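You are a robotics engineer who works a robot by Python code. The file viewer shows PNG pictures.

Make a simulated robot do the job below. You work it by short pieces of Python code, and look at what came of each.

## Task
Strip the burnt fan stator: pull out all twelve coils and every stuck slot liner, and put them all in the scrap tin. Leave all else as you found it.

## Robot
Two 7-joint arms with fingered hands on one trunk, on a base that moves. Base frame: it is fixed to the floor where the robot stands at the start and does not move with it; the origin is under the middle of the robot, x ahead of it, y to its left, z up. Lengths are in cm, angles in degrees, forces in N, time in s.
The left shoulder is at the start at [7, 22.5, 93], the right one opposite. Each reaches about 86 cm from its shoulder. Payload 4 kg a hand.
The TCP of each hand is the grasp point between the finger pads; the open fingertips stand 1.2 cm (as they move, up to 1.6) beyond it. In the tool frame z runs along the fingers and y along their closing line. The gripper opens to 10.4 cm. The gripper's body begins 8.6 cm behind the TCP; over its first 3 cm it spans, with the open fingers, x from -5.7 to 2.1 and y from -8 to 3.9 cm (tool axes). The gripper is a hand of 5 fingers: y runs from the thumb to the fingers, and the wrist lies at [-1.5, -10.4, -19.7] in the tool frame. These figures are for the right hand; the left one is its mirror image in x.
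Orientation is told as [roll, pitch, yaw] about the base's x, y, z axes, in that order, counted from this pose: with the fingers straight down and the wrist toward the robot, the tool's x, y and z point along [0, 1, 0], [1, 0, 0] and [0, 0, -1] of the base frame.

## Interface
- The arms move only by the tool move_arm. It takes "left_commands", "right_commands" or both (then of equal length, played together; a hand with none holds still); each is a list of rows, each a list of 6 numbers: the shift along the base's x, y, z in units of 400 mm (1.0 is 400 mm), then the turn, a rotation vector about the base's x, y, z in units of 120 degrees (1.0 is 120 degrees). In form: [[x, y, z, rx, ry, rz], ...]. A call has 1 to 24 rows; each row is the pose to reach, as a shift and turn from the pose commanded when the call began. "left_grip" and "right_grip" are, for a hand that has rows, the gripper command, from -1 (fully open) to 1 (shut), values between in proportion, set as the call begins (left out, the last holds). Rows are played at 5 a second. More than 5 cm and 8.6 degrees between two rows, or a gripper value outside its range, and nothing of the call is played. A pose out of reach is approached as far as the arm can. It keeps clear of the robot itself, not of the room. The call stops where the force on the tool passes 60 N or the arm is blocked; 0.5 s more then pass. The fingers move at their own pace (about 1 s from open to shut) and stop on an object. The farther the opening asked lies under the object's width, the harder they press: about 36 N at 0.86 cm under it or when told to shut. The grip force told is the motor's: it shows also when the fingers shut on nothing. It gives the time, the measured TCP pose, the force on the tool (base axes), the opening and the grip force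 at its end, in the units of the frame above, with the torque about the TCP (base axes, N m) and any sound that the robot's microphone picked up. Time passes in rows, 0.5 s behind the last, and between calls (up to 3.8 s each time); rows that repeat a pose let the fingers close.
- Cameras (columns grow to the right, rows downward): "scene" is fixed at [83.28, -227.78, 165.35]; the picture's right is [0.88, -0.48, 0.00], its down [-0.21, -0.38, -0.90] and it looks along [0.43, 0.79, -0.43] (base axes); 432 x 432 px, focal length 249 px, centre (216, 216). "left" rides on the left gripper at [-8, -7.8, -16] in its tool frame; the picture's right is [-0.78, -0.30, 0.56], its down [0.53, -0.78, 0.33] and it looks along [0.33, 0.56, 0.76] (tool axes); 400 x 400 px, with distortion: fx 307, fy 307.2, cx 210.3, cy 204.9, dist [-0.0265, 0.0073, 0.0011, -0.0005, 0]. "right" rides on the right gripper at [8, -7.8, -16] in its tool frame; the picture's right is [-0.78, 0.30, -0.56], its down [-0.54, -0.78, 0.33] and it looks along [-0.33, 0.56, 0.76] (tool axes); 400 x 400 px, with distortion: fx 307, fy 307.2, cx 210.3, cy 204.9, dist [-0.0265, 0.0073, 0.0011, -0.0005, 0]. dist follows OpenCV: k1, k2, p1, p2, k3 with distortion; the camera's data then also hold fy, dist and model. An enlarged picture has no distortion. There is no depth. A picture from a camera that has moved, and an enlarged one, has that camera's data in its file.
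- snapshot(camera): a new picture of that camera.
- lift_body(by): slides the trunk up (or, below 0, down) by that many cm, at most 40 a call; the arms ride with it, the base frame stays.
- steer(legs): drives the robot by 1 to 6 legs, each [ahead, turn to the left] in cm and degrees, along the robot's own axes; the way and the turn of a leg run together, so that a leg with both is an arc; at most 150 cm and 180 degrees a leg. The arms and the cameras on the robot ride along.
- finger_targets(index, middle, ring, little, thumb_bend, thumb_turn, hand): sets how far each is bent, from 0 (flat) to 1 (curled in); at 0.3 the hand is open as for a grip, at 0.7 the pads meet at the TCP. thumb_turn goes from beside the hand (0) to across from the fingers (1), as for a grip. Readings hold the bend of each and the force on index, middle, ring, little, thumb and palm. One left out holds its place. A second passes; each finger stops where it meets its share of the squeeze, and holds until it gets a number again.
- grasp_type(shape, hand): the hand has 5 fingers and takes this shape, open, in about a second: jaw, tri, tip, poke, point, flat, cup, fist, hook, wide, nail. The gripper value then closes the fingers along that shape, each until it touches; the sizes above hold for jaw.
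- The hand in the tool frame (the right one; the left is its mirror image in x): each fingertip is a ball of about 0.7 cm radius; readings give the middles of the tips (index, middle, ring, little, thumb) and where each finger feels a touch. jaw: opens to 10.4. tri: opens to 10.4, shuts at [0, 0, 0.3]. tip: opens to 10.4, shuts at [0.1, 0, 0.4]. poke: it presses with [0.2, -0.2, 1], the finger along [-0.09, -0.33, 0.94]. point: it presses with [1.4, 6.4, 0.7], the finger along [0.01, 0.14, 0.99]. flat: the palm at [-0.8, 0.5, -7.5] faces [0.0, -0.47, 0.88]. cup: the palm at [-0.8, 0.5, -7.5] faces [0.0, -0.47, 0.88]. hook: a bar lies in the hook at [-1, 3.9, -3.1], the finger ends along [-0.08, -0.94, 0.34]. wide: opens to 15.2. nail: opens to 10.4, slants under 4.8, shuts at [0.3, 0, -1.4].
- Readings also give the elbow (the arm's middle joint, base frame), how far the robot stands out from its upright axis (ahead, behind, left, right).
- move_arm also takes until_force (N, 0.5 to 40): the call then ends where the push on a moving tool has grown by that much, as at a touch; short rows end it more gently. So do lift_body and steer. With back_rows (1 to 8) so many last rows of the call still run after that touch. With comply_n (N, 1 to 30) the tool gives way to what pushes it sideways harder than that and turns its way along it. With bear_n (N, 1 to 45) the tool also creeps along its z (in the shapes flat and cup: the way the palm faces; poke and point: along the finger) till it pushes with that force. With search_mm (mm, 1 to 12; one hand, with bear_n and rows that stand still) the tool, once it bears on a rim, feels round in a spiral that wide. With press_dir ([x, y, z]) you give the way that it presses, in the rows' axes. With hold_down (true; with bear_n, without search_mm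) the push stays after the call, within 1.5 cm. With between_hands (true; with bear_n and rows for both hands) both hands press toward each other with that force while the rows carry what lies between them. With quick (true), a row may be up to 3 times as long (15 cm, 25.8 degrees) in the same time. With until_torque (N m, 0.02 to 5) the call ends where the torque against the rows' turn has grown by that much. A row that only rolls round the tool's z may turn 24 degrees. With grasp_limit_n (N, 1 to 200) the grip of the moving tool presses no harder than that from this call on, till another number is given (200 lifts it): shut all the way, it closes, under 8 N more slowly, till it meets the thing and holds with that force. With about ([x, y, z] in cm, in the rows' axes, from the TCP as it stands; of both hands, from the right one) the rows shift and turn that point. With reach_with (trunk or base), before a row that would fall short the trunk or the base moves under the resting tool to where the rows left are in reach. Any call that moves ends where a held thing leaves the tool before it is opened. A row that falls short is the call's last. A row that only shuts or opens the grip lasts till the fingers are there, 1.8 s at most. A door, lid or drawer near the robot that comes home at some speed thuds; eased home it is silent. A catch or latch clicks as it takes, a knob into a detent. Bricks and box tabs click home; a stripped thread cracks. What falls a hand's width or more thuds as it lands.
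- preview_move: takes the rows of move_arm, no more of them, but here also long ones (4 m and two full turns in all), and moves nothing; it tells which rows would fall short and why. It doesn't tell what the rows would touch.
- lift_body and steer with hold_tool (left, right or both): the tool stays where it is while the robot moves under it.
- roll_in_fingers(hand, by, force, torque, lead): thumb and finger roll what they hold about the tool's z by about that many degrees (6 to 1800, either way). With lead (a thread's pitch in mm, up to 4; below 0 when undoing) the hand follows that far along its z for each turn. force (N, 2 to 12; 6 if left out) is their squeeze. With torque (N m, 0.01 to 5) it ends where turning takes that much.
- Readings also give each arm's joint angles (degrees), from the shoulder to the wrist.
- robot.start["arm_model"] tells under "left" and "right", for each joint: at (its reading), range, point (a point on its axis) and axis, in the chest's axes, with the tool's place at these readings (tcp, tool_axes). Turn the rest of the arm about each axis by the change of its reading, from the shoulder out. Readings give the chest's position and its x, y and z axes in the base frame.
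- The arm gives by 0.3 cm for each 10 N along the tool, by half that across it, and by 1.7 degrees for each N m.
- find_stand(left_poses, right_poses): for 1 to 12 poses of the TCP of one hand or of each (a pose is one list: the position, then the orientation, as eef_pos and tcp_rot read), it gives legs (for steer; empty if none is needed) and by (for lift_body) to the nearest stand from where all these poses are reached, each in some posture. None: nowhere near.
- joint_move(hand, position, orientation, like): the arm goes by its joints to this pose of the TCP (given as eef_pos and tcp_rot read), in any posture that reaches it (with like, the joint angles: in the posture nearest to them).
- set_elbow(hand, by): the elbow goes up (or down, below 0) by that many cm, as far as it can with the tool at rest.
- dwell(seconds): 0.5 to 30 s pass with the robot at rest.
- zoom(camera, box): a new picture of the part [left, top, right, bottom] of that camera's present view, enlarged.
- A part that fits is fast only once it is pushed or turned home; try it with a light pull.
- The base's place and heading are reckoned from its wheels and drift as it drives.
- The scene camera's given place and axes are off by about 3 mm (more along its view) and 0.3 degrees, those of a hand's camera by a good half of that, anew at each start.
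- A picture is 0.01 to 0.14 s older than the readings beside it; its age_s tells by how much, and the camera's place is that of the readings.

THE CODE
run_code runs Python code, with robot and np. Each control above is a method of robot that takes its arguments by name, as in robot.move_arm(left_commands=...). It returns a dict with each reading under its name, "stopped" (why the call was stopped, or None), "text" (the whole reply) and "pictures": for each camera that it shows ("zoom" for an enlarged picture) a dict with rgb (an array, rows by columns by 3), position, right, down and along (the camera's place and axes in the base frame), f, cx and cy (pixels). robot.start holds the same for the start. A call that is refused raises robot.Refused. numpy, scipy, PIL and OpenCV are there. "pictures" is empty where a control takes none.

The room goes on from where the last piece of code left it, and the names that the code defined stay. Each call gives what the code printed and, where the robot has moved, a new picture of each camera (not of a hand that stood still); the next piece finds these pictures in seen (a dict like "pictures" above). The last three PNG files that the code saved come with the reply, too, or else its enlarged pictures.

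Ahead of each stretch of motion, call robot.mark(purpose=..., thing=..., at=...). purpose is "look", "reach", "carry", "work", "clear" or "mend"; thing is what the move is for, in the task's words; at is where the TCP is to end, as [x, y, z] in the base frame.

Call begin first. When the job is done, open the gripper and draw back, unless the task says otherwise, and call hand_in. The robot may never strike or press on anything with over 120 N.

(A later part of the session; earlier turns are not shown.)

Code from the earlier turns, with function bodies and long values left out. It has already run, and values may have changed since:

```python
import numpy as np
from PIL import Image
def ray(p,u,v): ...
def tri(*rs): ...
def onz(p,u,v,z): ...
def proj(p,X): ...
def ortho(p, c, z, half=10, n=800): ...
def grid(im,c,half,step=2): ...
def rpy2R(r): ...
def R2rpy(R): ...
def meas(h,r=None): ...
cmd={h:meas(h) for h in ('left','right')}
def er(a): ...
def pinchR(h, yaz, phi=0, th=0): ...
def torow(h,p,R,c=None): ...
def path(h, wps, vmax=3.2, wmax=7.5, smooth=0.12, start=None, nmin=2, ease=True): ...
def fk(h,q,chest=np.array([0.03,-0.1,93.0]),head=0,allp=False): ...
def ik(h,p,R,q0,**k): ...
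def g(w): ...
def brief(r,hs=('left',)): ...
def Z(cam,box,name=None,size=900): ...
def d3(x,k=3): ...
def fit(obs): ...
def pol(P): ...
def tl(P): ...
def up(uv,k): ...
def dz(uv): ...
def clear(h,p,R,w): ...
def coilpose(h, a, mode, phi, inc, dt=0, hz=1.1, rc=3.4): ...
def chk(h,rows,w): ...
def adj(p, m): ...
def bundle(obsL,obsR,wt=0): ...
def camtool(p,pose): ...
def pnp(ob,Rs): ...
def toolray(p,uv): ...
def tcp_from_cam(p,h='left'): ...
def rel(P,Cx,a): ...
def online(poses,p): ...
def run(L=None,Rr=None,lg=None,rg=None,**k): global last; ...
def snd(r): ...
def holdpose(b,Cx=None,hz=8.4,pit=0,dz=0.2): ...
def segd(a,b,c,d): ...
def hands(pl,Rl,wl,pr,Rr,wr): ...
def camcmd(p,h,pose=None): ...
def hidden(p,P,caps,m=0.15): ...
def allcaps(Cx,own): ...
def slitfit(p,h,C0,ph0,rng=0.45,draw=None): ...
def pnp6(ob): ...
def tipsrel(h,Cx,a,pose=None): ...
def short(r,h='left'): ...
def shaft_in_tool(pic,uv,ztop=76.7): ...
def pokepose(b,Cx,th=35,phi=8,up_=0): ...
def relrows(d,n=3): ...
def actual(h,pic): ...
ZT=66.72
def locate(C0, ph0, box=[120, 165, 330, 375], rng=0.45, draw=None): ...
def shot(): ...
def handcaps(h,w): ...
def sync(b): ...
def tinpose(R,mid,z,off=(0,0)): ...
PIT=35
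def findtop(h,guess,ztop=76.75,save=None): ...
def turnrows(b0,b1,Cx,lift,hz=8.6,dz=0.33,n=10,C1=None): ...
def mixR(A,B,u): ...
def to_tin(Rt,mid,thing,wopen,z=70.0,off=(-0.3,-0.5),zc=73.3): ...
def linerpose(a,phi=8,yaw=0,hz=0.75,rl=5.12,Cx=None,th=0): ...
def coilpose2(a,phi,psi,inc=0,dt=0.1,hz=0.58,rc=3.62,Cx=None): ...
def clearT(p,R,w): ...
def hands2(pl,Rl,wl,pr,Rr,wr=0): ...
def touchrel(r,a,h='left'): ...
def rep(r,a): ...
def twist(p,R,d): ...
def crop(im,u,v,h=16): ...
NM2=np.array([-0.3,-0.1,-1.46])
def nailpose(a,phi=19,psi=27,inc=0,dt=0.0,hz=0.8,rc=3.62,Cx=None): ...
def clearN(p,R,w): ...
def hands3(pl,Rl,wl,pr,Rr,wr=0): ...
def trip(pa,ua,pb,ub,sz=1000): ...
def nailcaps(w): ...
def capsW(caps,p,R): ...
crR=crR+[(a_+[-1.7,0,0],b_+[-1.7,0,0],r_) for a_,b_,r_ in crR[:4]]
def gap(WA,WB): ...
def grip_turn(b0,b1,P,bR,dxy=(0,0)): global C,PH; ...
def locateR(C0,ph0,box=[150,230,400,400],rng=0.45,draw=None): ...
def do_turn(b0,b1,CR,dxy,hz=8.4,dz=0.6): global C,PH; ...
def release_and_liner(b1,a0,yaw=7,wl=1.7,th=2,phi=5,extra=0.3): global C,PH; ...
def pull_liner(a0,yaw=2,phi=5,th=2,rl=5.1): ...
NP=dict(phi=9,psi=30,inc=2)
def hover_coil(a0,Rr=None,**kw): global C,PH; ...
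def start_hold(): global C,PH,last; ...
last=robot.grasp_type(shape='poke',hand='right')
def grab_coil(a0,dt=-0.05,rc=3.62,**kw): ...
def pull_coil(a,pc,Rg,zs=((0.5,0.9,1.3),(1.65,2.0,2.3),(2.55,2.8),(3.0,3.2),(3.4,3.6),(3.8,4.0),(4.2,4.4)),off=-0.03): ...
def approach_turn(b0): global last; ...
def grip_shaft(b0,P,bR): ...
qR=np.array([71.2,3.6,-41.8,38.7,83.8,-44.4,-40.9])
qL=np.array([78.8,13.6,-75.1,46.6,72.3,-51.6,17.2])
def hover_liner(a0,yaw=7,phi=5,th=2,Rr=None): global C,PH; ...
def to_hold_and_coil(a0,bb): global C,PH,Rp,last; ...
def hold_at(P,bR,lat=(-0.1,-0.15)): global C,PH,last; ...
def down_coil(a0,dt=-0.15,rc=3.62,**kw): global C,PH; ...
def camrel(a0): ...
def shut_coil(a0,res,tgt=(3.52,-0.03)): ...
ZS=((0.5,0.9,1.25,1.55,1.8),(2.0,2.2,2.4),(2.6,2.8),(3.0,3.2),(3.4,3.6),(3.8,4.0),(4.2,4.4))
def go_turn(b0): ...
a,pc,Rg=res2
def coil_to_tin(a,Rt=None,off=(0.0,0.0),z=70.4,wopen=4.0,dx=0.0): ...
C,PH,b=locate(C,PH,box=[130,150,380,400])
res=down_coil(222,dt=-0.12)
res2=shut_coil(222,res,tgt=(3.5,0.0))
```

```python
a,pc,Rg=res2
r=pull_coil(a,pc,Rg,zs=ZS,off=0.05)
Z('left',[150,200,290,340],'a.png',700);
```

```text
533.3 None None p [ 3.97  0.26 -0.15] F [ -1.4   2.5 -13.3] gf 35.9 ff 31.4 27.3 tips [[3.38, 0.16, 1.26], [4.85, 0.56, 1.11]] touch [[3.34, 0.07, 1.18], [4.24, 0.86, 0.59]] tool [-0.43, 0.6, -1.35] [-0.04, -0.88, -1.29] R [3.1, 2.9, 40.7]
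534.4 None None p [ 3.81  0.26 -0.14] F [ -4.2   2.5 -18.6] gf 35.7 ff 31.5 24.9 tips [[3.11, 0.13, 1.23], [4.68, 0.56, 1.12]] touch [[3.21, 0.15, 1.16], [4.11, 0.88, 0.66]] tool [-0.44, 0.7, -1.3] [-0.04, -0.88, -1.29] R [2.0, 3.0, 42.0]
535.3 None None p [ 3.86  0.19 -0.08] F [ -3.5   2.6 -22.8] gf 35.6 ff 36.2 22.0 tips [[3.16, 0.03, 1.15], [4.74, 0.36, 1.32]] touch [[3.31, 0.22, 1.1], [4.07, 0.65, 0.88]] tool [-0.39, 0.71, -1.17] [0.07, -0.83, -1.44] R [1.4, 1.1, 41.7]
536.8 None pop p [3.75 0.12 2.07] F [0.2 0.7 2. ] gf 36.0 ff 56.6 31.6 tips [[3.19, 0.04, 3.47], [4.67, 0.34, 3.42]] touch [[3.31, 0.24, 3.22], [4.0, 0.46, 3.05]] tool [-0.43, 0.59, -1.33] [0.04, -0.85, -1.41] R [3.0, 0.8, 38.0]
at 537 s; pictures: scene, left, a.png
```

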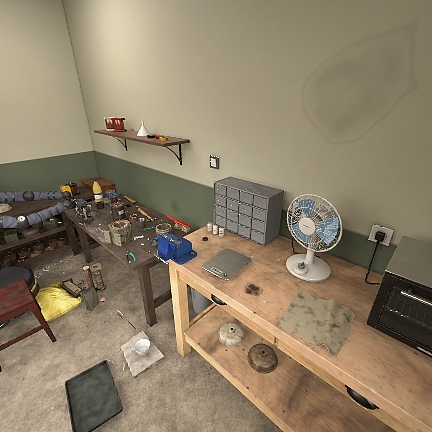

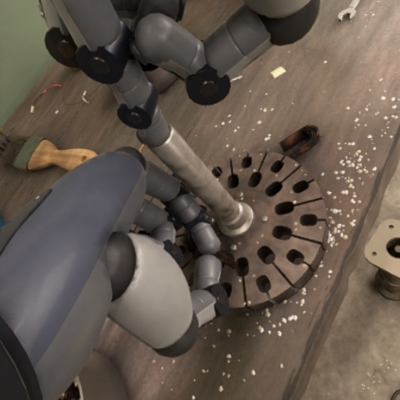

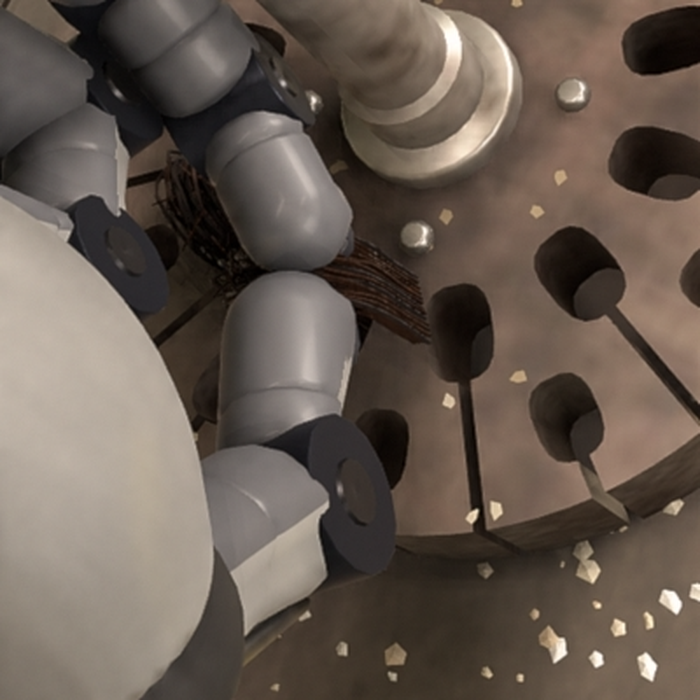

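```python
coil_to_tin(a,off=(0.5,-0.4),z=70.9,wopen=5.6,dx=-1.1)
```

```text
10 [0.4, 1.5, 3.7, 6.0, 8.4] [0.4, 1.44, 3.8, 6.41] [(6.8, 68.1), (7.9, 68.5), (10.2, 69.1), (12.3, 69.6), (14.4, 70.0), (16.7, 70.1), (19.2, 70.1), (21.4, 69.6), (22.6, 68.3), (23.1, 67.6)]
539.4 None z [77.55, 23.25, 69.3] F [0.5, -0.4, 0.3] w 0.0 tips [-0.37, 0.52, -1.4] [0.04, -0.85, -1.41] ff 56.3 30.9 touch [[-0.42, 0.39, -1.01], [-0.33, -0.38, -1.03]] | R [3.7, 2.3, 38.8] [77.57, 3.43, 77.5]
541.9 None z [76.37, 23.08, 70.71] F [0.0, 0.7, -0.5] w 5.55 tips [-0.1, 3.5, -0.76] [-0.11, -3.6, -0.9] ff 0.0 0.0 touch [] | R [4.0, 0.4, 38.9] [77.58, 3.43, 77.51]
at 542 s; pictures: scene, left, b.png, a.png
```

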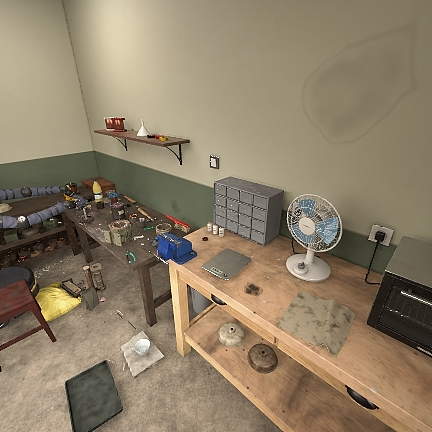

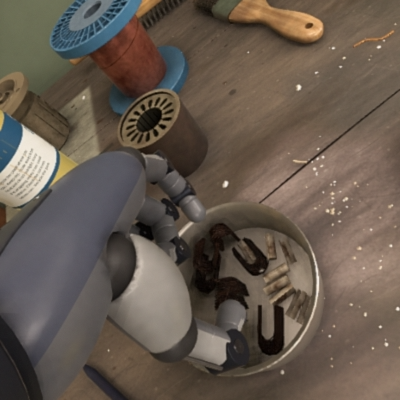

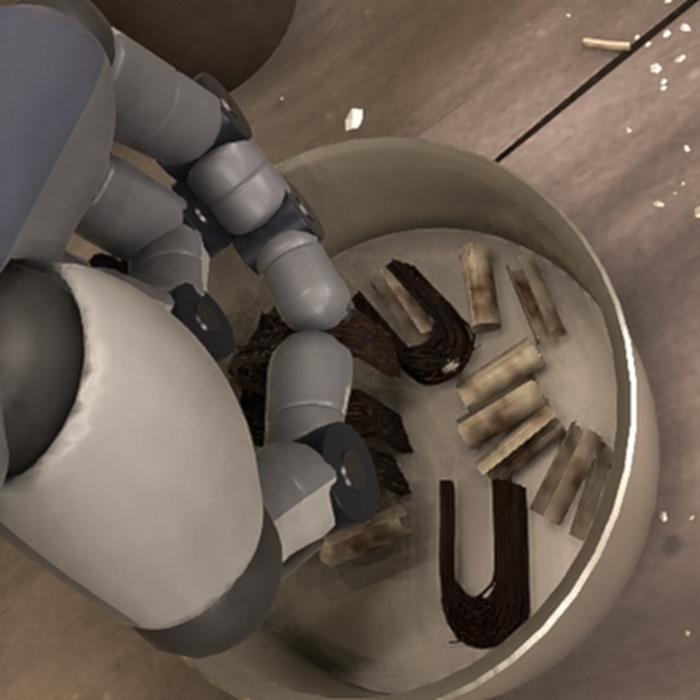

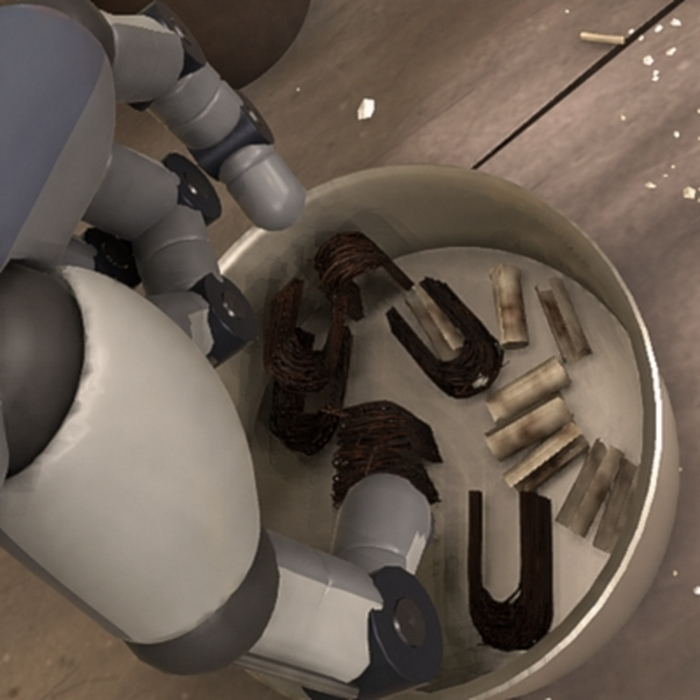

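```python
qh=np.array([64.,4,-35,50,57,-47,43])
for b in (270,275,280):
    ph,Rh=holdpose(b,np.array([77.4,3.8,66.72]),pit=PIT,hz=8.4,dz=0.6);q,e=ik('right',ph+[0,0,1.7],Rh,qh);print(b,q.round(0),round(e,2))
for Cx in (np.array([77.6,3.7,ZT]),np.array([77.1,3.8,ZT]),np.array([76.8,3.8,ZT])):
    print(Cx)
    for b in (234,237):
        pp,Rp_=pokepose(b,Cx,31,5);q,e=ik('right',pp,Rp_,qR);print(' R',b,q.round(0),round(e,2))
    for a in (109,112):
        pg,Rg=nailpose(a,dt=-0.1,hz=0.68,rc=3.62,Cx=Cx,**NP);q,e=ik('left',pg,Rg,qL);print(' L',a,q.round(0),round(e,2))
print(last['right_joint angles'],last['left_joint angles'])
```

```text
270 [ 66.   3. -32.  44.  64. -49.  31.] 0.0
275 [ 70.   1. -29.  35.  70. -52.  19.] 0.0
280 [ 76.  -3. -23.  19.  74. -55.   4.] 0.01
[77.6   3.7  66.72]
 R 234 [ 75.   1. -38.  30.  89. -51. -52.] 0.0
 R 237 [ 78.  -2. -35.  20.  92. -54. -61.] 0.0
 L 109 [ 81.  -1. -59.   7.  90. -57. -41.] 0.46
 L 112 [ 80.   1. -60.  12.  88. -57. -35.] 0.02
[77.1   3.8  66.72]
 R 234 [ 73.   2. -39.  34.  88. -50. -50.] 0.0
 R 237 [ 76.  -0. -36.  26.  91. -54. -57.] 0.0
 L 109 [ 81.  -1. -59.   8.  90. -58. -41.] 0.11
 L 112 [ 78.   5. -63.  22.  87. -56. -29.] 0.01
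[76.8   3.8  66.72]
 R 234 [ 73.   3. -40.  36.  88. -50. -48.] 0.0
 R 237 [ 75.   1. -37.  29.  91. -53. -55.] 0.0
 L 109 [ 79.   2. -60.  15.  89. -58. -37.] 0.01
 L 112 [ 77.   7. -64.  26.  87. -56. -27.] 0.0
[73.3, 5.5, -50.9, 38.0, 93.9, -41.4, -42.7] [78.7, 29.1, -73.8, 53.5, 62.7, -56.3, 38.1]
at 542 s; pictures: none, as the robot has not moved
```

```python
P,bR=approach_turn(203)
assert np.linalg.norm(P[:2]-C[:2])<0.5
CR=grip_shaft(203,P,bR)
pic=Z('right',[150,260,320,400]);pa=actual('right',pic)
f=slitfit(camcmd(pic,'right',pa),'right',np.array([P[0],P[1],ZT]),PH,rng=0.45);print(f)
```

```text
545.8 None z [73.54, 1.15, 78.86] F [-0.6, 0.0, 0.1] w 0.0 tips [0.2, -0.07, 0.31] [0.59, -0.2, -4.07] ff 0.0 0.0 touch [] | R [-0.6, 0.0, 0.1] [73.54, 1.15, 78.86]
546.7 None z [73.54, 1.15, 78.84] F [-0.1, -0.3, -0.5] w 9.55 tips [0.58, 5.71, 0.39] [-0.04, -5.62, 0.28] ff 0.0 0.0 touch [] | R [-0.1, -0.3, -0.5] [73.54, 1.15, 78.84]
548.5 None z [76.52, 2.95, 75.69] F [0.5, 0.3, 0.2] w 3.05 tips [0.78, 2.18, 0.41] [-0.05, -1.85, 0.24] ff 0.0 0.0 touch [] | R [0.5, 0.3, 0.2] [76.52, 2.95, 75.69]
top [77.78  3.74 76.75] score 74 bias [ 0.31 -0.07 -0.07]
[0.07563025 0.16638655]
549.5 None z [77.3, 3.57, 75.42] F [-1.1, 0.6, 0.2] w 3.05 tips [0.87, 2.37, 0.35] [0.08, -2.28, 0.3] ff 0.0 0.0 touch [] | R [-1.1, 0.6, 0.2] [77.3, 3.57, 75.42]
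551.5 None z [77.19, 3.52, 75.4] F [0.1, 1.1, 0.0] w 0.71 tips [1.27, 0.96, 0.39] [-0.03, -1.14, 0.19] ff 15.4 31.4 touch [[1.01, 0.69, 0.22], [-0.87, 0.85, 0.87], [0.08, -0.73, 0.26]] | R [0.1, 1.1, 0.0] [77.19, 3.52, 75.4]
[15.4, 17.1, 0.0, 0.1, 31.4, 0.1] 32.8
fit [ 77.65   3.67 265.85] n 14 inl 14 sd [0.04 0.01 0.31]
(array([77.64815017,  3.67468878, 66.72      ]), np.float64(265.8518820019507))
at 551 s; pictures: scene, right, left, a.png
```

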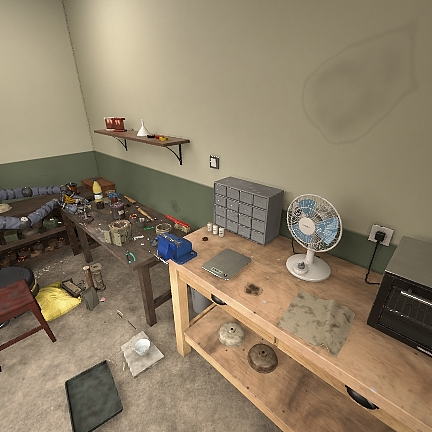

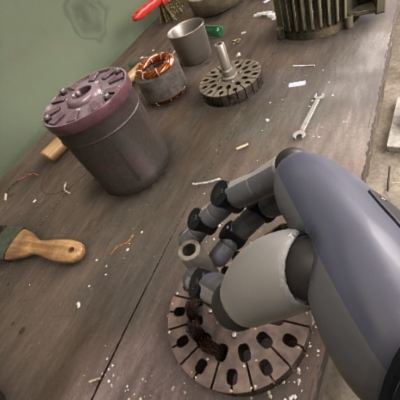

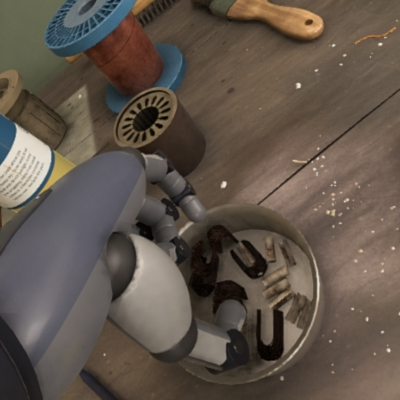

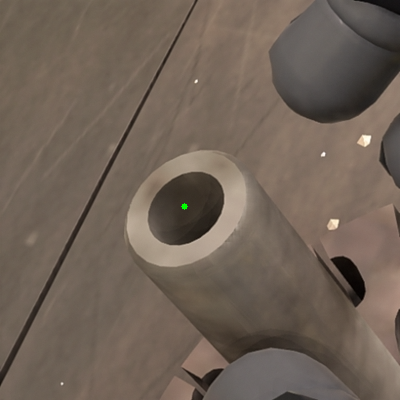

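```python
C=f[0].copy();PH=f[1]
ok=do_turn(203,276.5,CR,np.array([-0.55,0.05]));print(ok,PH,C,last['right_joint angles'])
pic=Z('right',[150,260,320,400]);pa=actual('right',pic)
Image.fromarray(ortho(camcmd(pic,'right',pa),C,66.72,8,800)).save('a.png')
f=slitfit(camcmd(pic,'right',pa),'right',np.array([C[0],C[1],ZT]),339.5,rng=0.55,draw='b.png');print(f)
```

```text
553.4 None z [77.34, 3.62, 77.1] F [-0.3, -0.9, -13.6] w 0.55 tips [0.83, 1.01, 0.51] [-0.31, -1.13, 0.13] ff 17.6 32.0 touch [[0.68, 0.61, 0.3], [-0.75, 0.79, 0.7], [-0.25, -0.73, 0.31]] | R [-0.3, -0.9, -13.6] [77.34, 3.62, 77.1]
[17.6, 16.0, 0.1, 0.0, 32.0, 0.0] 35.9
557.1 None z [77.18, 3.45, 75.66] F [1.2, 1.9, -3.7] w 0.53 tips [0.89, 1.03, 0.39] [-0.03, -1.16, 0.17] ff 19.7 34.0 touch [[0.77, 0.65, 0.35], [-0.74, 0.78, 0.94], [0.1, -0.81, 0.34]] | R [1.2, 1.9, -3.7] [77.18, 3.45, 75.66]
[19.7, 17.3, 0.0, 0.0, 34.0, 0.0]
True 336.4118820019507 [77.09815017  3.72468878 66.72      ] [75.6, 1.8, -52.1, 22.4, 101.7, -47.7, 6.8]
fit [ 77.07   4.   343.17] n 15 inl 14 sd [0.02 0.03 0.28]
(array([77.06855466,  4.00098342, 66.72      ]), np.float64(343.17098475704876))
at 557 s; pictures: scene, right, a.png, b.png
```

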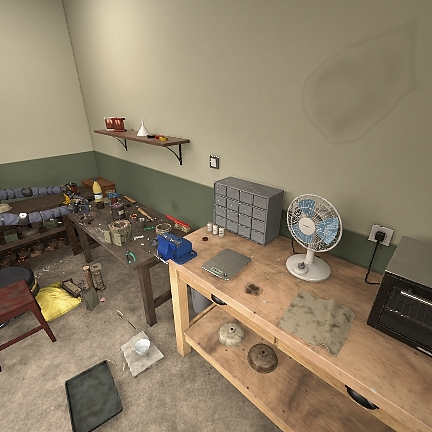

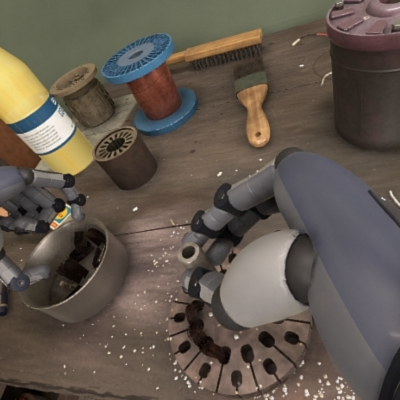

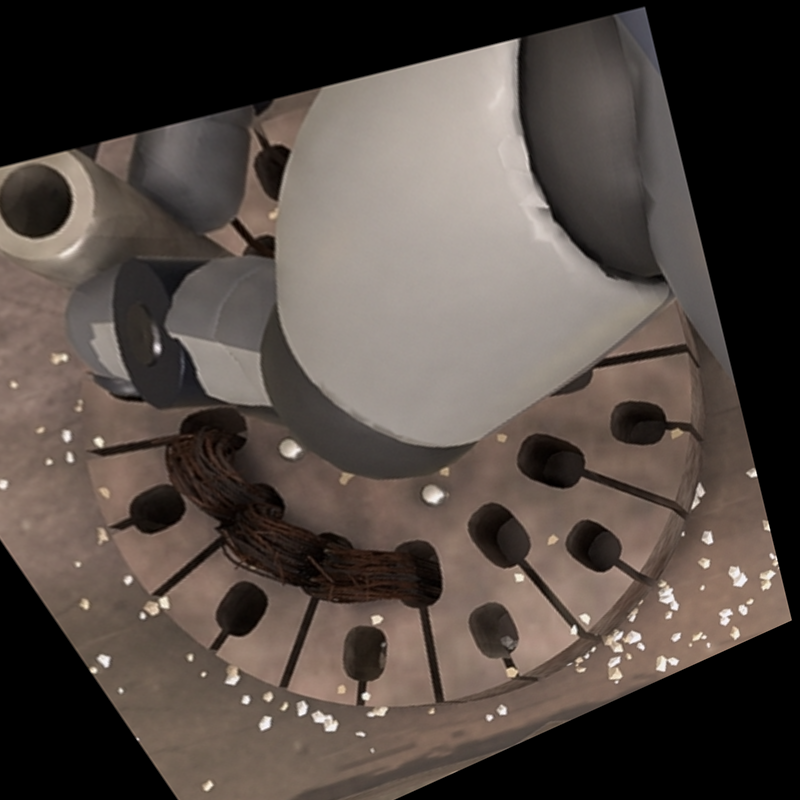

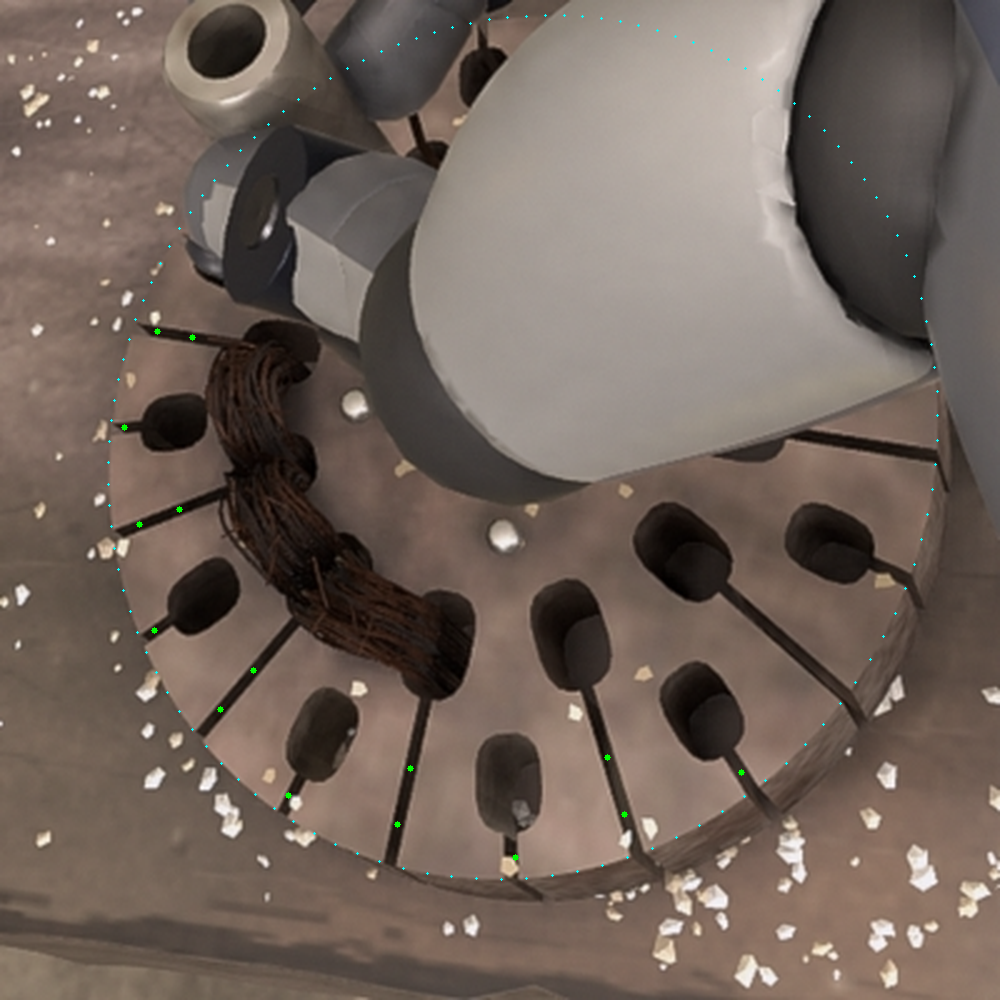

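```python
Cx=np.array([77.2,3.95,ZT]);C=Cx.copy();PH=343.0
for b in (236,238,240):
    pp,Rp_=pokepose(b,Cx,31,5);q,e=ik('right',pp,Rp_,qR);WB=capsW(crR,pp-[0,0,0.2],Rp_)
    for psi,phi in ((30,9),(27,9),(27,11)):
        pg,Rg=nailpose(175,dt=-0.1,hz=0.68,rc=3.62,phi=phi,psi=psi,inc=2)
        print(b,q[3].round(0),round(e,2),psi,phi,[gap(capsW(nailcaps(0.3),pg+[0,0,z],Rg),WB)[0] for z in (0,1,2,3.2,4)],round(float(clearN(pg,Rg,1.6)[0].min()),2))
```

```text
236 28.0 0.0 30 9 [0.4, 0.2, 0.0, -0.2, -0.2] 0.12
236 28.0 0.0 27 9 [0.9, 0.7, 0.5, 0.3, 0.3] 0.0
236 28.0 0.0 27 11 [1.3, 1.1, 0.7, 0.4, 0.4] 0.01
238 21.0 0.0 30 9 [0.8, 0.6, 0.4, 0.3, 0.3] 0.12
238 21.0 0.0 27 9 [1.3, 1.0, 0.6, 0.3, 0.3] 0.0
238 21.0 0.0 27 11 [1.7, 1.1, 0.7, 0.4, 0.3] 0.01
240 8.0 0.09 30 9 [1.2, 1.0, 0.7, 0.5, 0.4] 0.12
240 8.0 0.09 27 9 [1.6, 1.0, 0.6, 0.3, 0.2] 0.0
240 8.0 0.09 27 11 [1.7, 1.1, 0.7, 0.4, 0.3] 0.01
at 557 s; pictures: none, as the robot has not moved
```

```python
pe,Re=cmd['right']
r=run(Rr=[(pe-[0,0,0.4],Re)]);short(r,'right')
PW2=np.array([76.3,-3.5,82.3]);Rp=pokepose(237,C,31,5)[1]
robot.mark(purpose='clear',thing='let the stator shaft go',at=list(PW2))
r=run(Rr=[cmd['right']],rg=g(3.3));short(r,'right')
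r=run(Rr=path('right',[(cmd['right'][0]+3*er(276)+[0,0,2.2],Re),(PW2,Rp)],vmax=2.8,wmax=8.2));short(r,'right')
P,bR=findtop('right',C,save='c.png')
last=robot.grasp_type(shape='poke',hand='right')
pp,Rp=pokepose(237,C,31,5)
rowsR=path('right',[(pp+[0,-1.5,3.2],Rp),(pp+[0,0,1.5],Rp)],vmax=2.0)
NPa=dict(psi=29,phi=10)
hover_coil(192,Rr=rowsR,**NPa)
C,PH,b=locate(C,PH,box=[130,150,380,400],draw='a.png');sync(b)
P2,bR=findtop('right',C,save='b.png');print(P[:2]-C[:2],P2[:2]-C[:2],last['right_joint angles'])
```

```text
557.5 None z [77.24, 3.39, 75.56] F [0.5, 0.6, 3.6] w 0.53 tips [0.89, 1.03, 0.39] [-0.03, -1.16, 0.17] ff 19.9 35.2 touch [[0.85, 0.72, 0.43], [-0.57, 0.83, 1.0], [0.09, -0.72, 0.3]] | R [0.5, 0.6, 3.6] [77.24, 3.39, 75.56]
560.1 None z [77.21, 3.42, 75.53] F [0.0, 0.0, -0.4] w 3.15 tips [1.0, 2.29, 0.32] [0.01, -2.42, 0.24] ff 0.0 0.1 touch [] | R [0.0, 0.0, -0.4] [77.21, 3.42, 75.53]
562.8 None z [76.25, -3.41, 82.67] F [-0.5, -0.8, 0.5] w 3.14 tips [1.0, 2.29, 0.32] [0.01, -2.42, 0.24] ff 0.0 0.0 touch [] | R [-0.5, -0.8, 0.5] [76.25, -3.41, 82.67]
top [77.09  3.9  76.75] score 67 bias [-0.17  0.13  0.3 ]
10 1.2 [7.5, 5.27, 3.02, 1.22, 0.38]
567.8 None z [73.33, 4.56, 67.89] F [0.1, -0.8, 0.4] w 1.6 tips [-0.32, 1.48, -1.42] [-0.35, -1.54, -1.55] ff 0.0 0.0 touch [] | R [-0.6, 0.7, -0.3] [77.24, 3.81, 79.18]
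fit [ 77.19   3.88 343.02] n 14 inl 14 sd [0.02 0.01 0.2 ]
bias [-0.08  0.1  -0.09]
top [77.02  3.68 76.75] score 28 bias [-0.09  0.16  0.  ]
[-0.09167598  0.02861694] [-0.16638655 -0.19663866] [80.4, -1.3, -44.3, 20.1, 98.1, -54.0, -58.0]
at 568 s; pictures: scene, right, left, c.png, a.png, b.png
```

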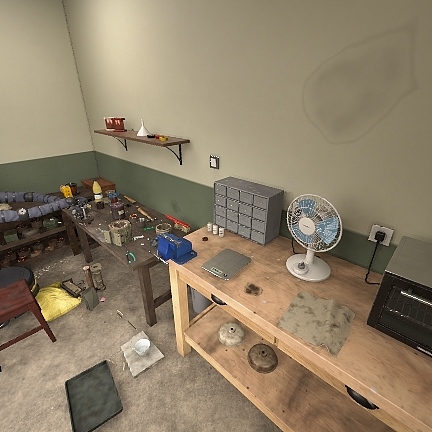

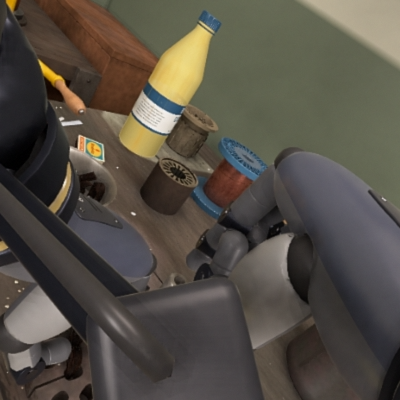

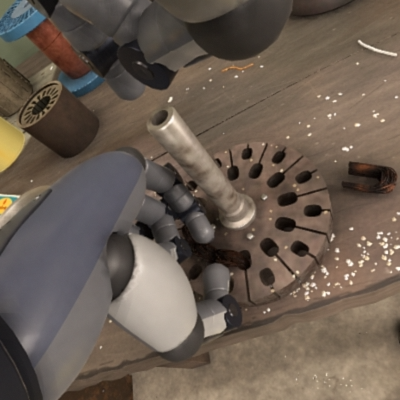

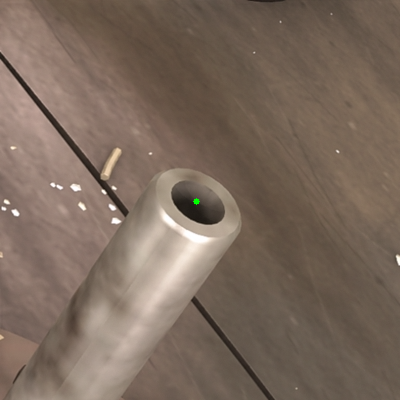

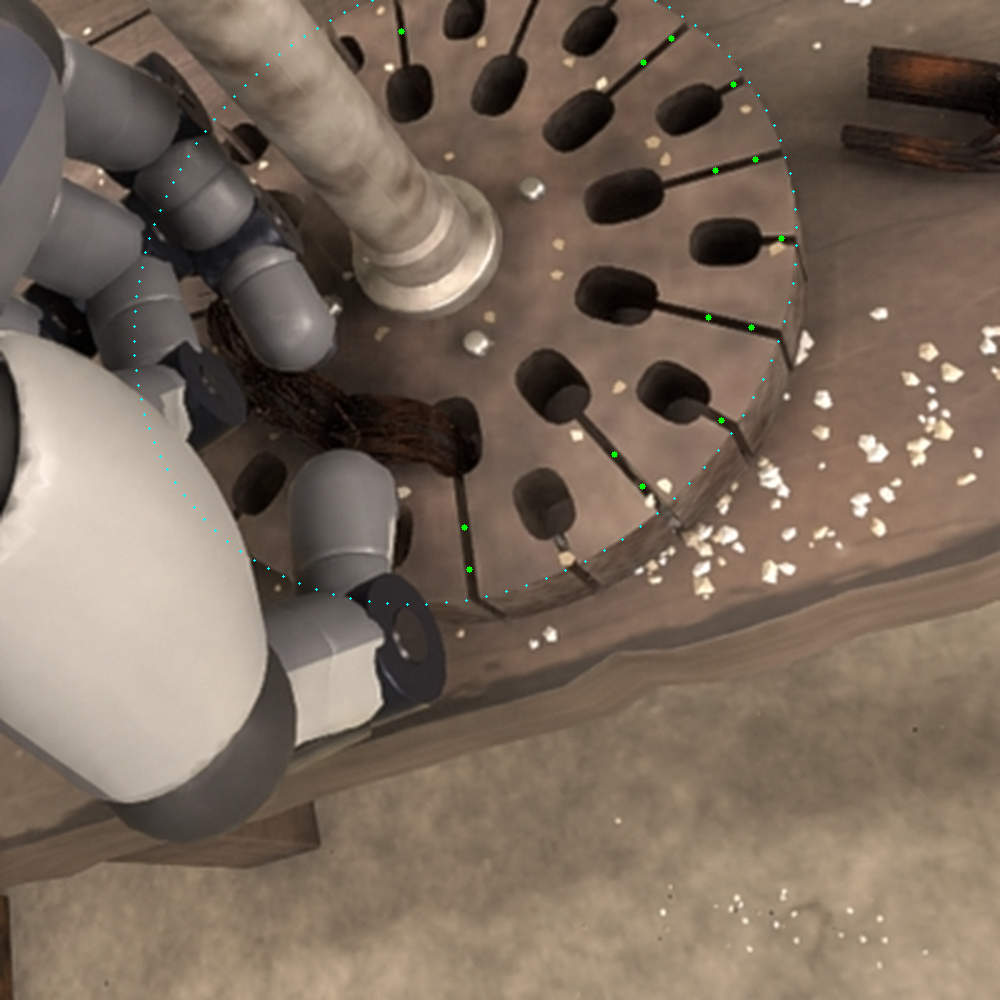

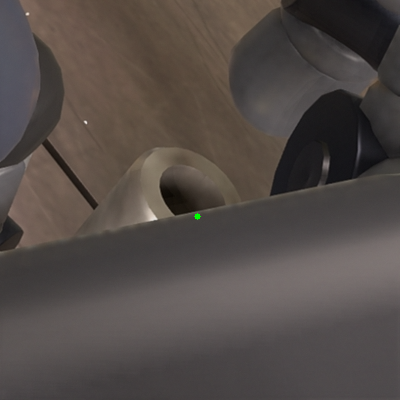

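```python
ok=hold_at(C+[-0.15,-0.02,10],bR,lat=(-0.17,-0.22))
print(last['right_joint angles'],gap(capsW(nailcaps(1.6),*meas('left')),capsW(crR,*meas('right'))))
assert ok
robot.mark(purpose='reach',thing='coil',at=list(nailpose(192+PH,**NP)[0]))
res=down_coil(192,dt=-0.12,**NPa)
res2=shut_coil(192,res,tgt=(3.5,-0.02))
```

```text
568.9 None z [77.24, 3.5, 77.46] F [0.2, -0.3, 6.3] w 0.01 tips [0.21, 0.05, 0.33] [0.63, -0.35, -4.13] ff 6.5 0.0 touch [[0.09, -0.12, 0.81]] | R [0.2, -0.3, 6.3] [77.24, 3.5, 77.46]
570.9 None z [76.87, 3.2, 77.31] F [-5.4, -6.2, 38.8] w 0.01 tips [0.16, 0.43, 0.4] [0.63, -0.35, -4.13] ff 38.6 0.0 touch [[-0.08, 0.48, 0.93]] | R [-5.4, -6.2, 38.8] [76.87, 3.2, 77.31]
fit [ 77.24   3.93 343.04] n 15 inl 15 sd [0.02 0.01 0.16]
bias [-0.36 -0.01  0.49]
tip-C [-0.22 -0.15 10.48]
[76.8, -0.4, -41.8, 21.5, 98.8, -52.5, -62.1] (0.6, 22, 22)
572.6 None None p [ 3.6  -0.02 -0.66] F [0. 1. 4.] gf 0.0 ff 0.3 4.1 tips [[2.33, -0.66, 0.85], [5.04, 0.81, 0.81]] touch [[1.29, -0.86, 0.52], [5.39, 0.61, 0.01]] tool [-0.32, 1.48, -1.42] [-0.3, -1.6, -1.5] R [1.3, -2.3, 37.6]
fit [ 77.13   3.91 343.11] n 18 inl 18 sd [0.02 0.01 0.14]
cam (array([ 3.41, -0.03, -0.68]), np.float64(29.0))
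fit [ 77.13   3.91 343.11] n 18 inl 18 sd [0.02 0.01 0.14]
corr [0.09 0.01]
573.7 None None p [ 3.6  -0.01 -0.53] F [-3.1  0.9  6.5] gf 10.1 ff 14.7 10.0 tips [[2.51, -0.5, 0.88], [4.83, 0.64, 0.99]] touch [[3.06, -0.48, 0.28], [4.38, 0.74, 0.47]] tool [-0.35, 1.25, -1.31] [-0.26, -1.32, -1.56] R [-2.0, -1.2, 38.3]
575.0 None None p [ 3.52 -0.02 -0.5 ] F [ 0.2 -0.9  7.9] gf 36.6 ff 32.9 29.8 tips [[2.45, -0.45, 0.94], [4.69, 0.62, 1.09]] touch [[3.08, -0.48, 0.28], [3.95, 0.81, 0.49]] tool [-0.39, 1.22, -1.33] [-0.31, -1.25, -1.62] R [0.0, -0.2, 39.2]
fit [ 77.24   4.02 343.12] n 18 inl 18 sd [0.02 0.01 0.19]
cam (array([ 3.53,  0.07, -0.57]), np.float64(28.6))
at 575 s; pictures: scene, right, left, a.png, b.png
```

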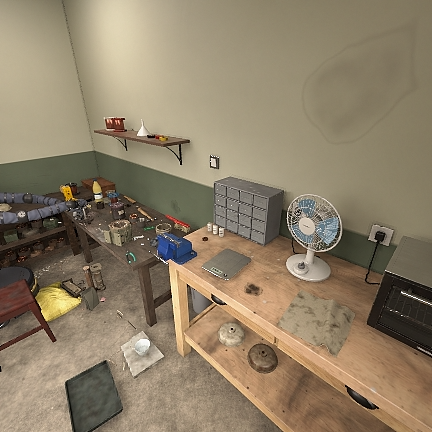

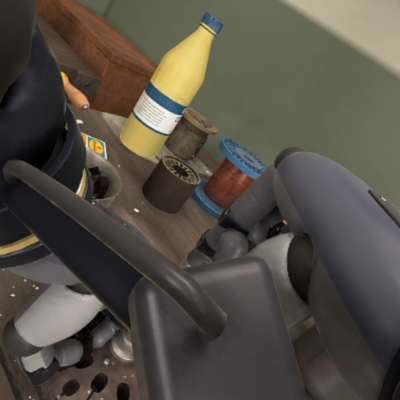

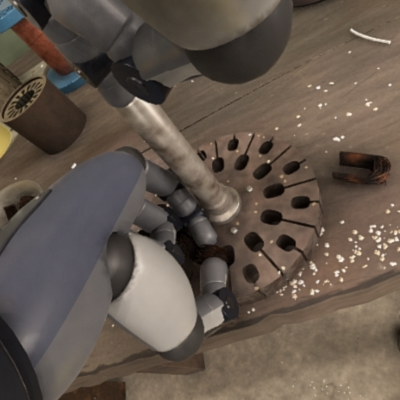

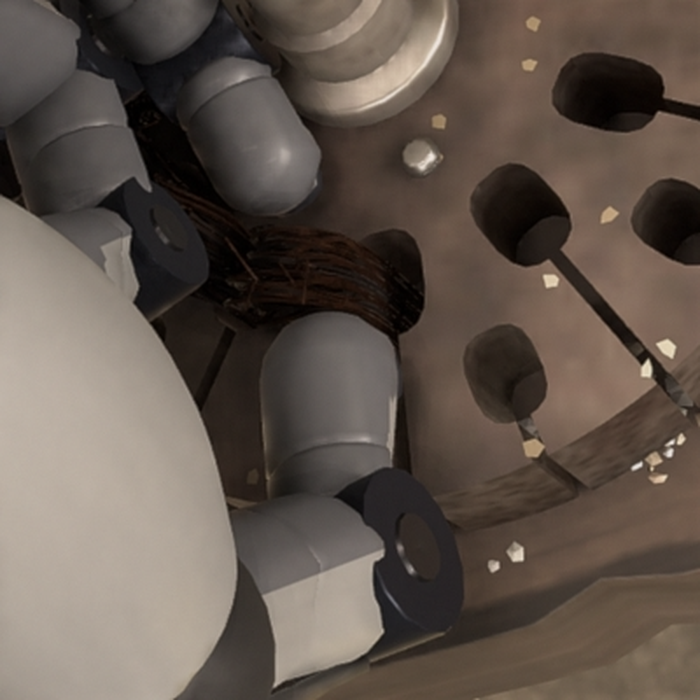

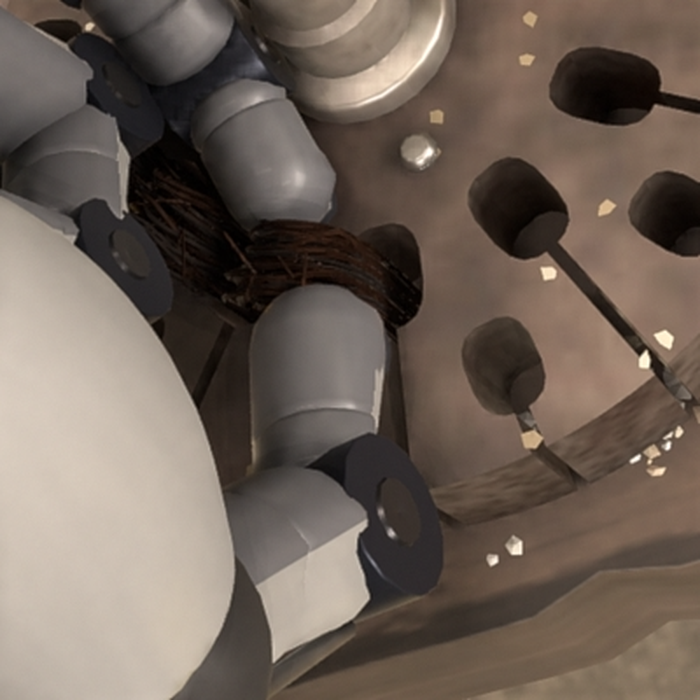

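```python
a,pc,Rg=res2
r=pull_coil(a,pc,Rg,zs=ZS,off=0.05)
Z('left',[150,200,290,340],'a.png',700);
```

```text
576.5 None None p [ 3.78  0.15 -0.3 ] F [ -3.2   2.3 -15.5] gf 35.8 ff 25.3 24.7 tips [[2.73, -0.33, 0.84], [4.82, 0.66, 1.01]] touch [[3.35, -0.32, 0.32], [4.19, 0.96, 0.59]] tool [-0.28, 1.18, -1.07] [-0.18, -1.12, -1.33] R [-3.1, 1.7, 42.1]
577.6 None None p [3.81 0.34 0.02] F [ -4.4   4.2 -18.6] gf 35.9 ff 42.9 27.3 tips [[3.23, 0.23, 1.3], [4.68, 0.71, 1.29]] touch [[3.22, 0.31, 1.05], [4.09, 0.9, 0.8]] tool [-0.4, 0.59, -1.22] [-0.13, -0.91, -1.29] R [-3.1, 2.8, 41.6]
578.4 None None p [3.83 0.35 0.06] F [ -7.2   5.5 -23. ] gf 35.8 ff 45.6 28.3 tips [[3.24, 0.24, 1.34], [4.69, 0.72, 1.34]] touch [[3.23, 0.17, 1.15], [4.12, 0.92, 0.84]] tool [-0.4, 0.59, -1.22] [-0.13, -0.91, -1.29] R [-5.3, 1.7, 42.3]
579.5 None pop p [3.57 0.1  2.04] F [0.3 3.4 1.4] gf 32.7 ff 44.0 32.0 tips [[3.09, 0.0, 3.38], [4.42, 0.4, 3.42]] touch [[3.17, 0.06, 3.21], [3.9, 0.52, 3.19]] tool [-0.39, 0.52, -1.27] [-0.11, -0.84, -1.42] R [2.4, 1.7, 38.0]
at 579 s; pictures: scene, left, a.png
```

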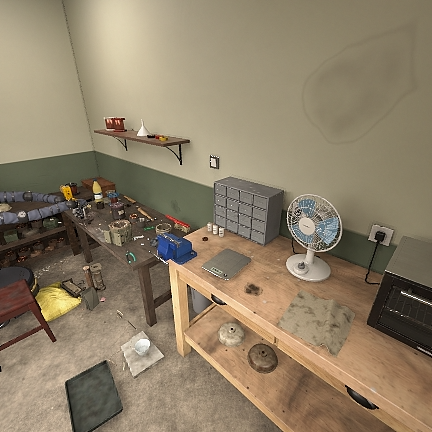

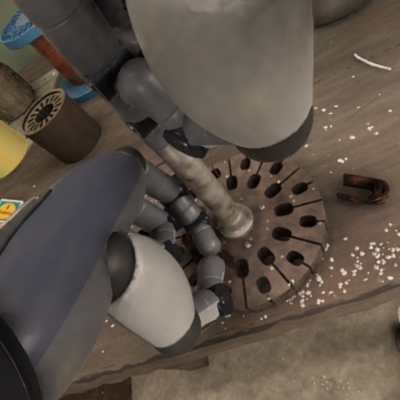

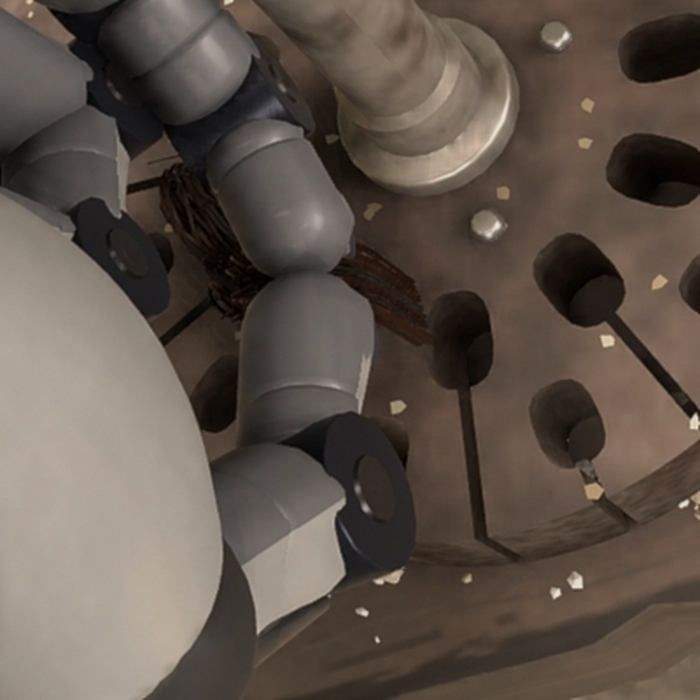

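```python
coil_to_tin(a,off=(-0.3,-1.0),z=70.8,wopen=5.5,dx=-1.2)
```

```text
11 [0.4, 0.1, 1.1, 3.6, 6.2] [0.48, 1.52, 3.72, 5.55] [(4.3, 68.1), (5.1, 68.5), (7.2, 69.1), (9.5, 69.4), (11.9, 69.8), (14.3, 70.0), (16.6, 70.1), (18.8, 70.1), (20.9, 69.5), (22.0, 68.2), (22.5, 67.5)]
583.1 None z [77.31, 22.56, 68.81] F [0.3, -0.5, -0.4] w 0.0 tips [-0.47, 0.48, -1.28] [-0.11, -1.07, -1.35] ff 28.6 16.1 touch [[-0.54, 0.3, -1.12], [-0.34, -0.49, -1.23]] | R [2.4, 0.8, 39.1] [76.99, 3.51, 77.39]
585.6 None z [76.1, 22.73, 70.19] F [0.3, 0.4, 0.4] w 5.53 tips [-0.02, 3.3, -0.85] [-0.04, -3.61, -0.94] ff 7.1 0.0 touch [[-0.18, 3.18, -0.03]] | R [0.2, 1.1, 39.1] [77.08, 3.54, 77.5]
at 586 s; pictures: scene, left, b.png, a.png
```

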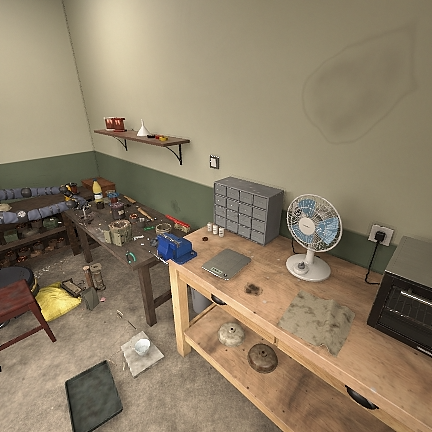

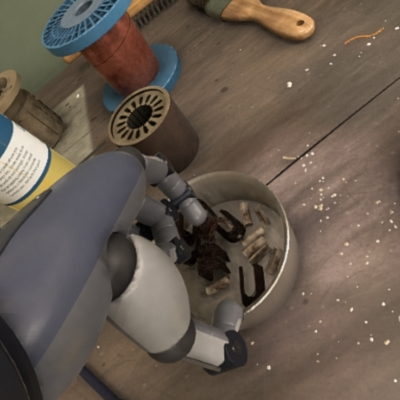

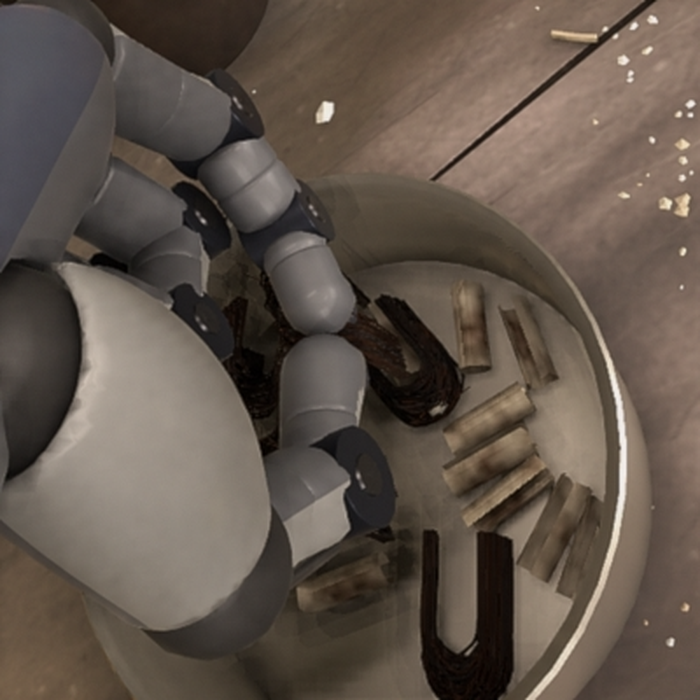

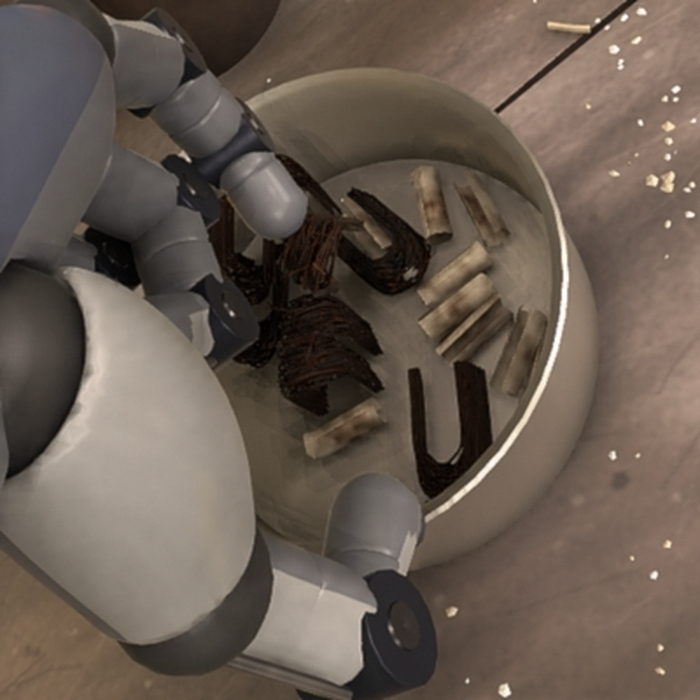

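```python
Z('left',[170,190,240,260],'a.png',800);Z('scene',[72,202,97,227],'c.png',800);print(last['text'])
```

```text
t: 585.6
left_eef_pos: [76.1, 22.73, 70.19]
left_tcp_rot: [-10.4, -0.3, 8.2]
left_wrist_force: [0.3, 0.4, 0.4]
left_ft_torque: [-0.03, 0.03, 0.02]
left_grip_width: 5.53
left_grip_force: 0.0
left_shape: nail
left_bend: [0.55, 0.93, 0.95, 0.96, 0.38, 1.0]
left_finger forces: [7.1, 0.0, 0.0, 0.1, 0.0, 0.0]
left_fingertips: [[-0.02, 3.3, -0.85], [0.8, -0.32, -4.79], [2.51, -0.7, -5.6], [3.69, -0.84, -6.19], [-0.04, -3.61, -0.94]]
left_touch: [[-0.18, 3.18, -0.03], -, -, -, -]
left_joint angles: [76.9, 29.0, -72.4, 54.9, 60.5, -56.4, 39.5]
left_elbow: [36.03, 36.86, 88.41]
right_eef_pos: [77.08, 3.54, 77.5]
right_tcp_rot: [4.6, -30.7, 57.4]
right_wrist_force: [0.2, 1.1, 39.1]
right_still pressing with: 40
right_ft_torque: [0.24, -0.14, 0.02]
right_grip_width: 0.01
right_grip_force: 0.1
right_shape: poke
right_bend: [0.71, 0.93, 0.95, 0.96, 1.0, 1.0]
right_finger forces: [38.8, 0.1, 0.0, 0.0, 0.0, 0.0]
right_fingertips: [[0.24, 0.08, 0.31], [-0.89, -0.43, -4.64], [-2.44, -0.74, -5.47], [-3.85, -0.9, -6.25], [0.63, -0.35, -4.13]]
right_touch: [[-0.13, 0.3, 1.01], -, -, -, -]
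right_joint angles: [77.2, -1.0, -41.6, 20.6, 98.9, -52.5, -62.6]
right_elbow: [39.14, -20.74, 88.48]
left joints allow a turn about the tool's z of: [50.0, -60.0]
trunk travel left (down, up): [-43.8, 50.2]
robot x, y, heading: [0.25, 0.02, 0.0]
stands out: [82.6, 27.0, 44.1, 30.8]
chest position: [-0.53, -0.06, 94.31]
chest axes: [[1.0, 0.0, 0.0059], [0.0, 1.0, 0.0001], [-0.0059, -0.0001, 1.0]]
at 586 s; pictures: a.png, c.png
```

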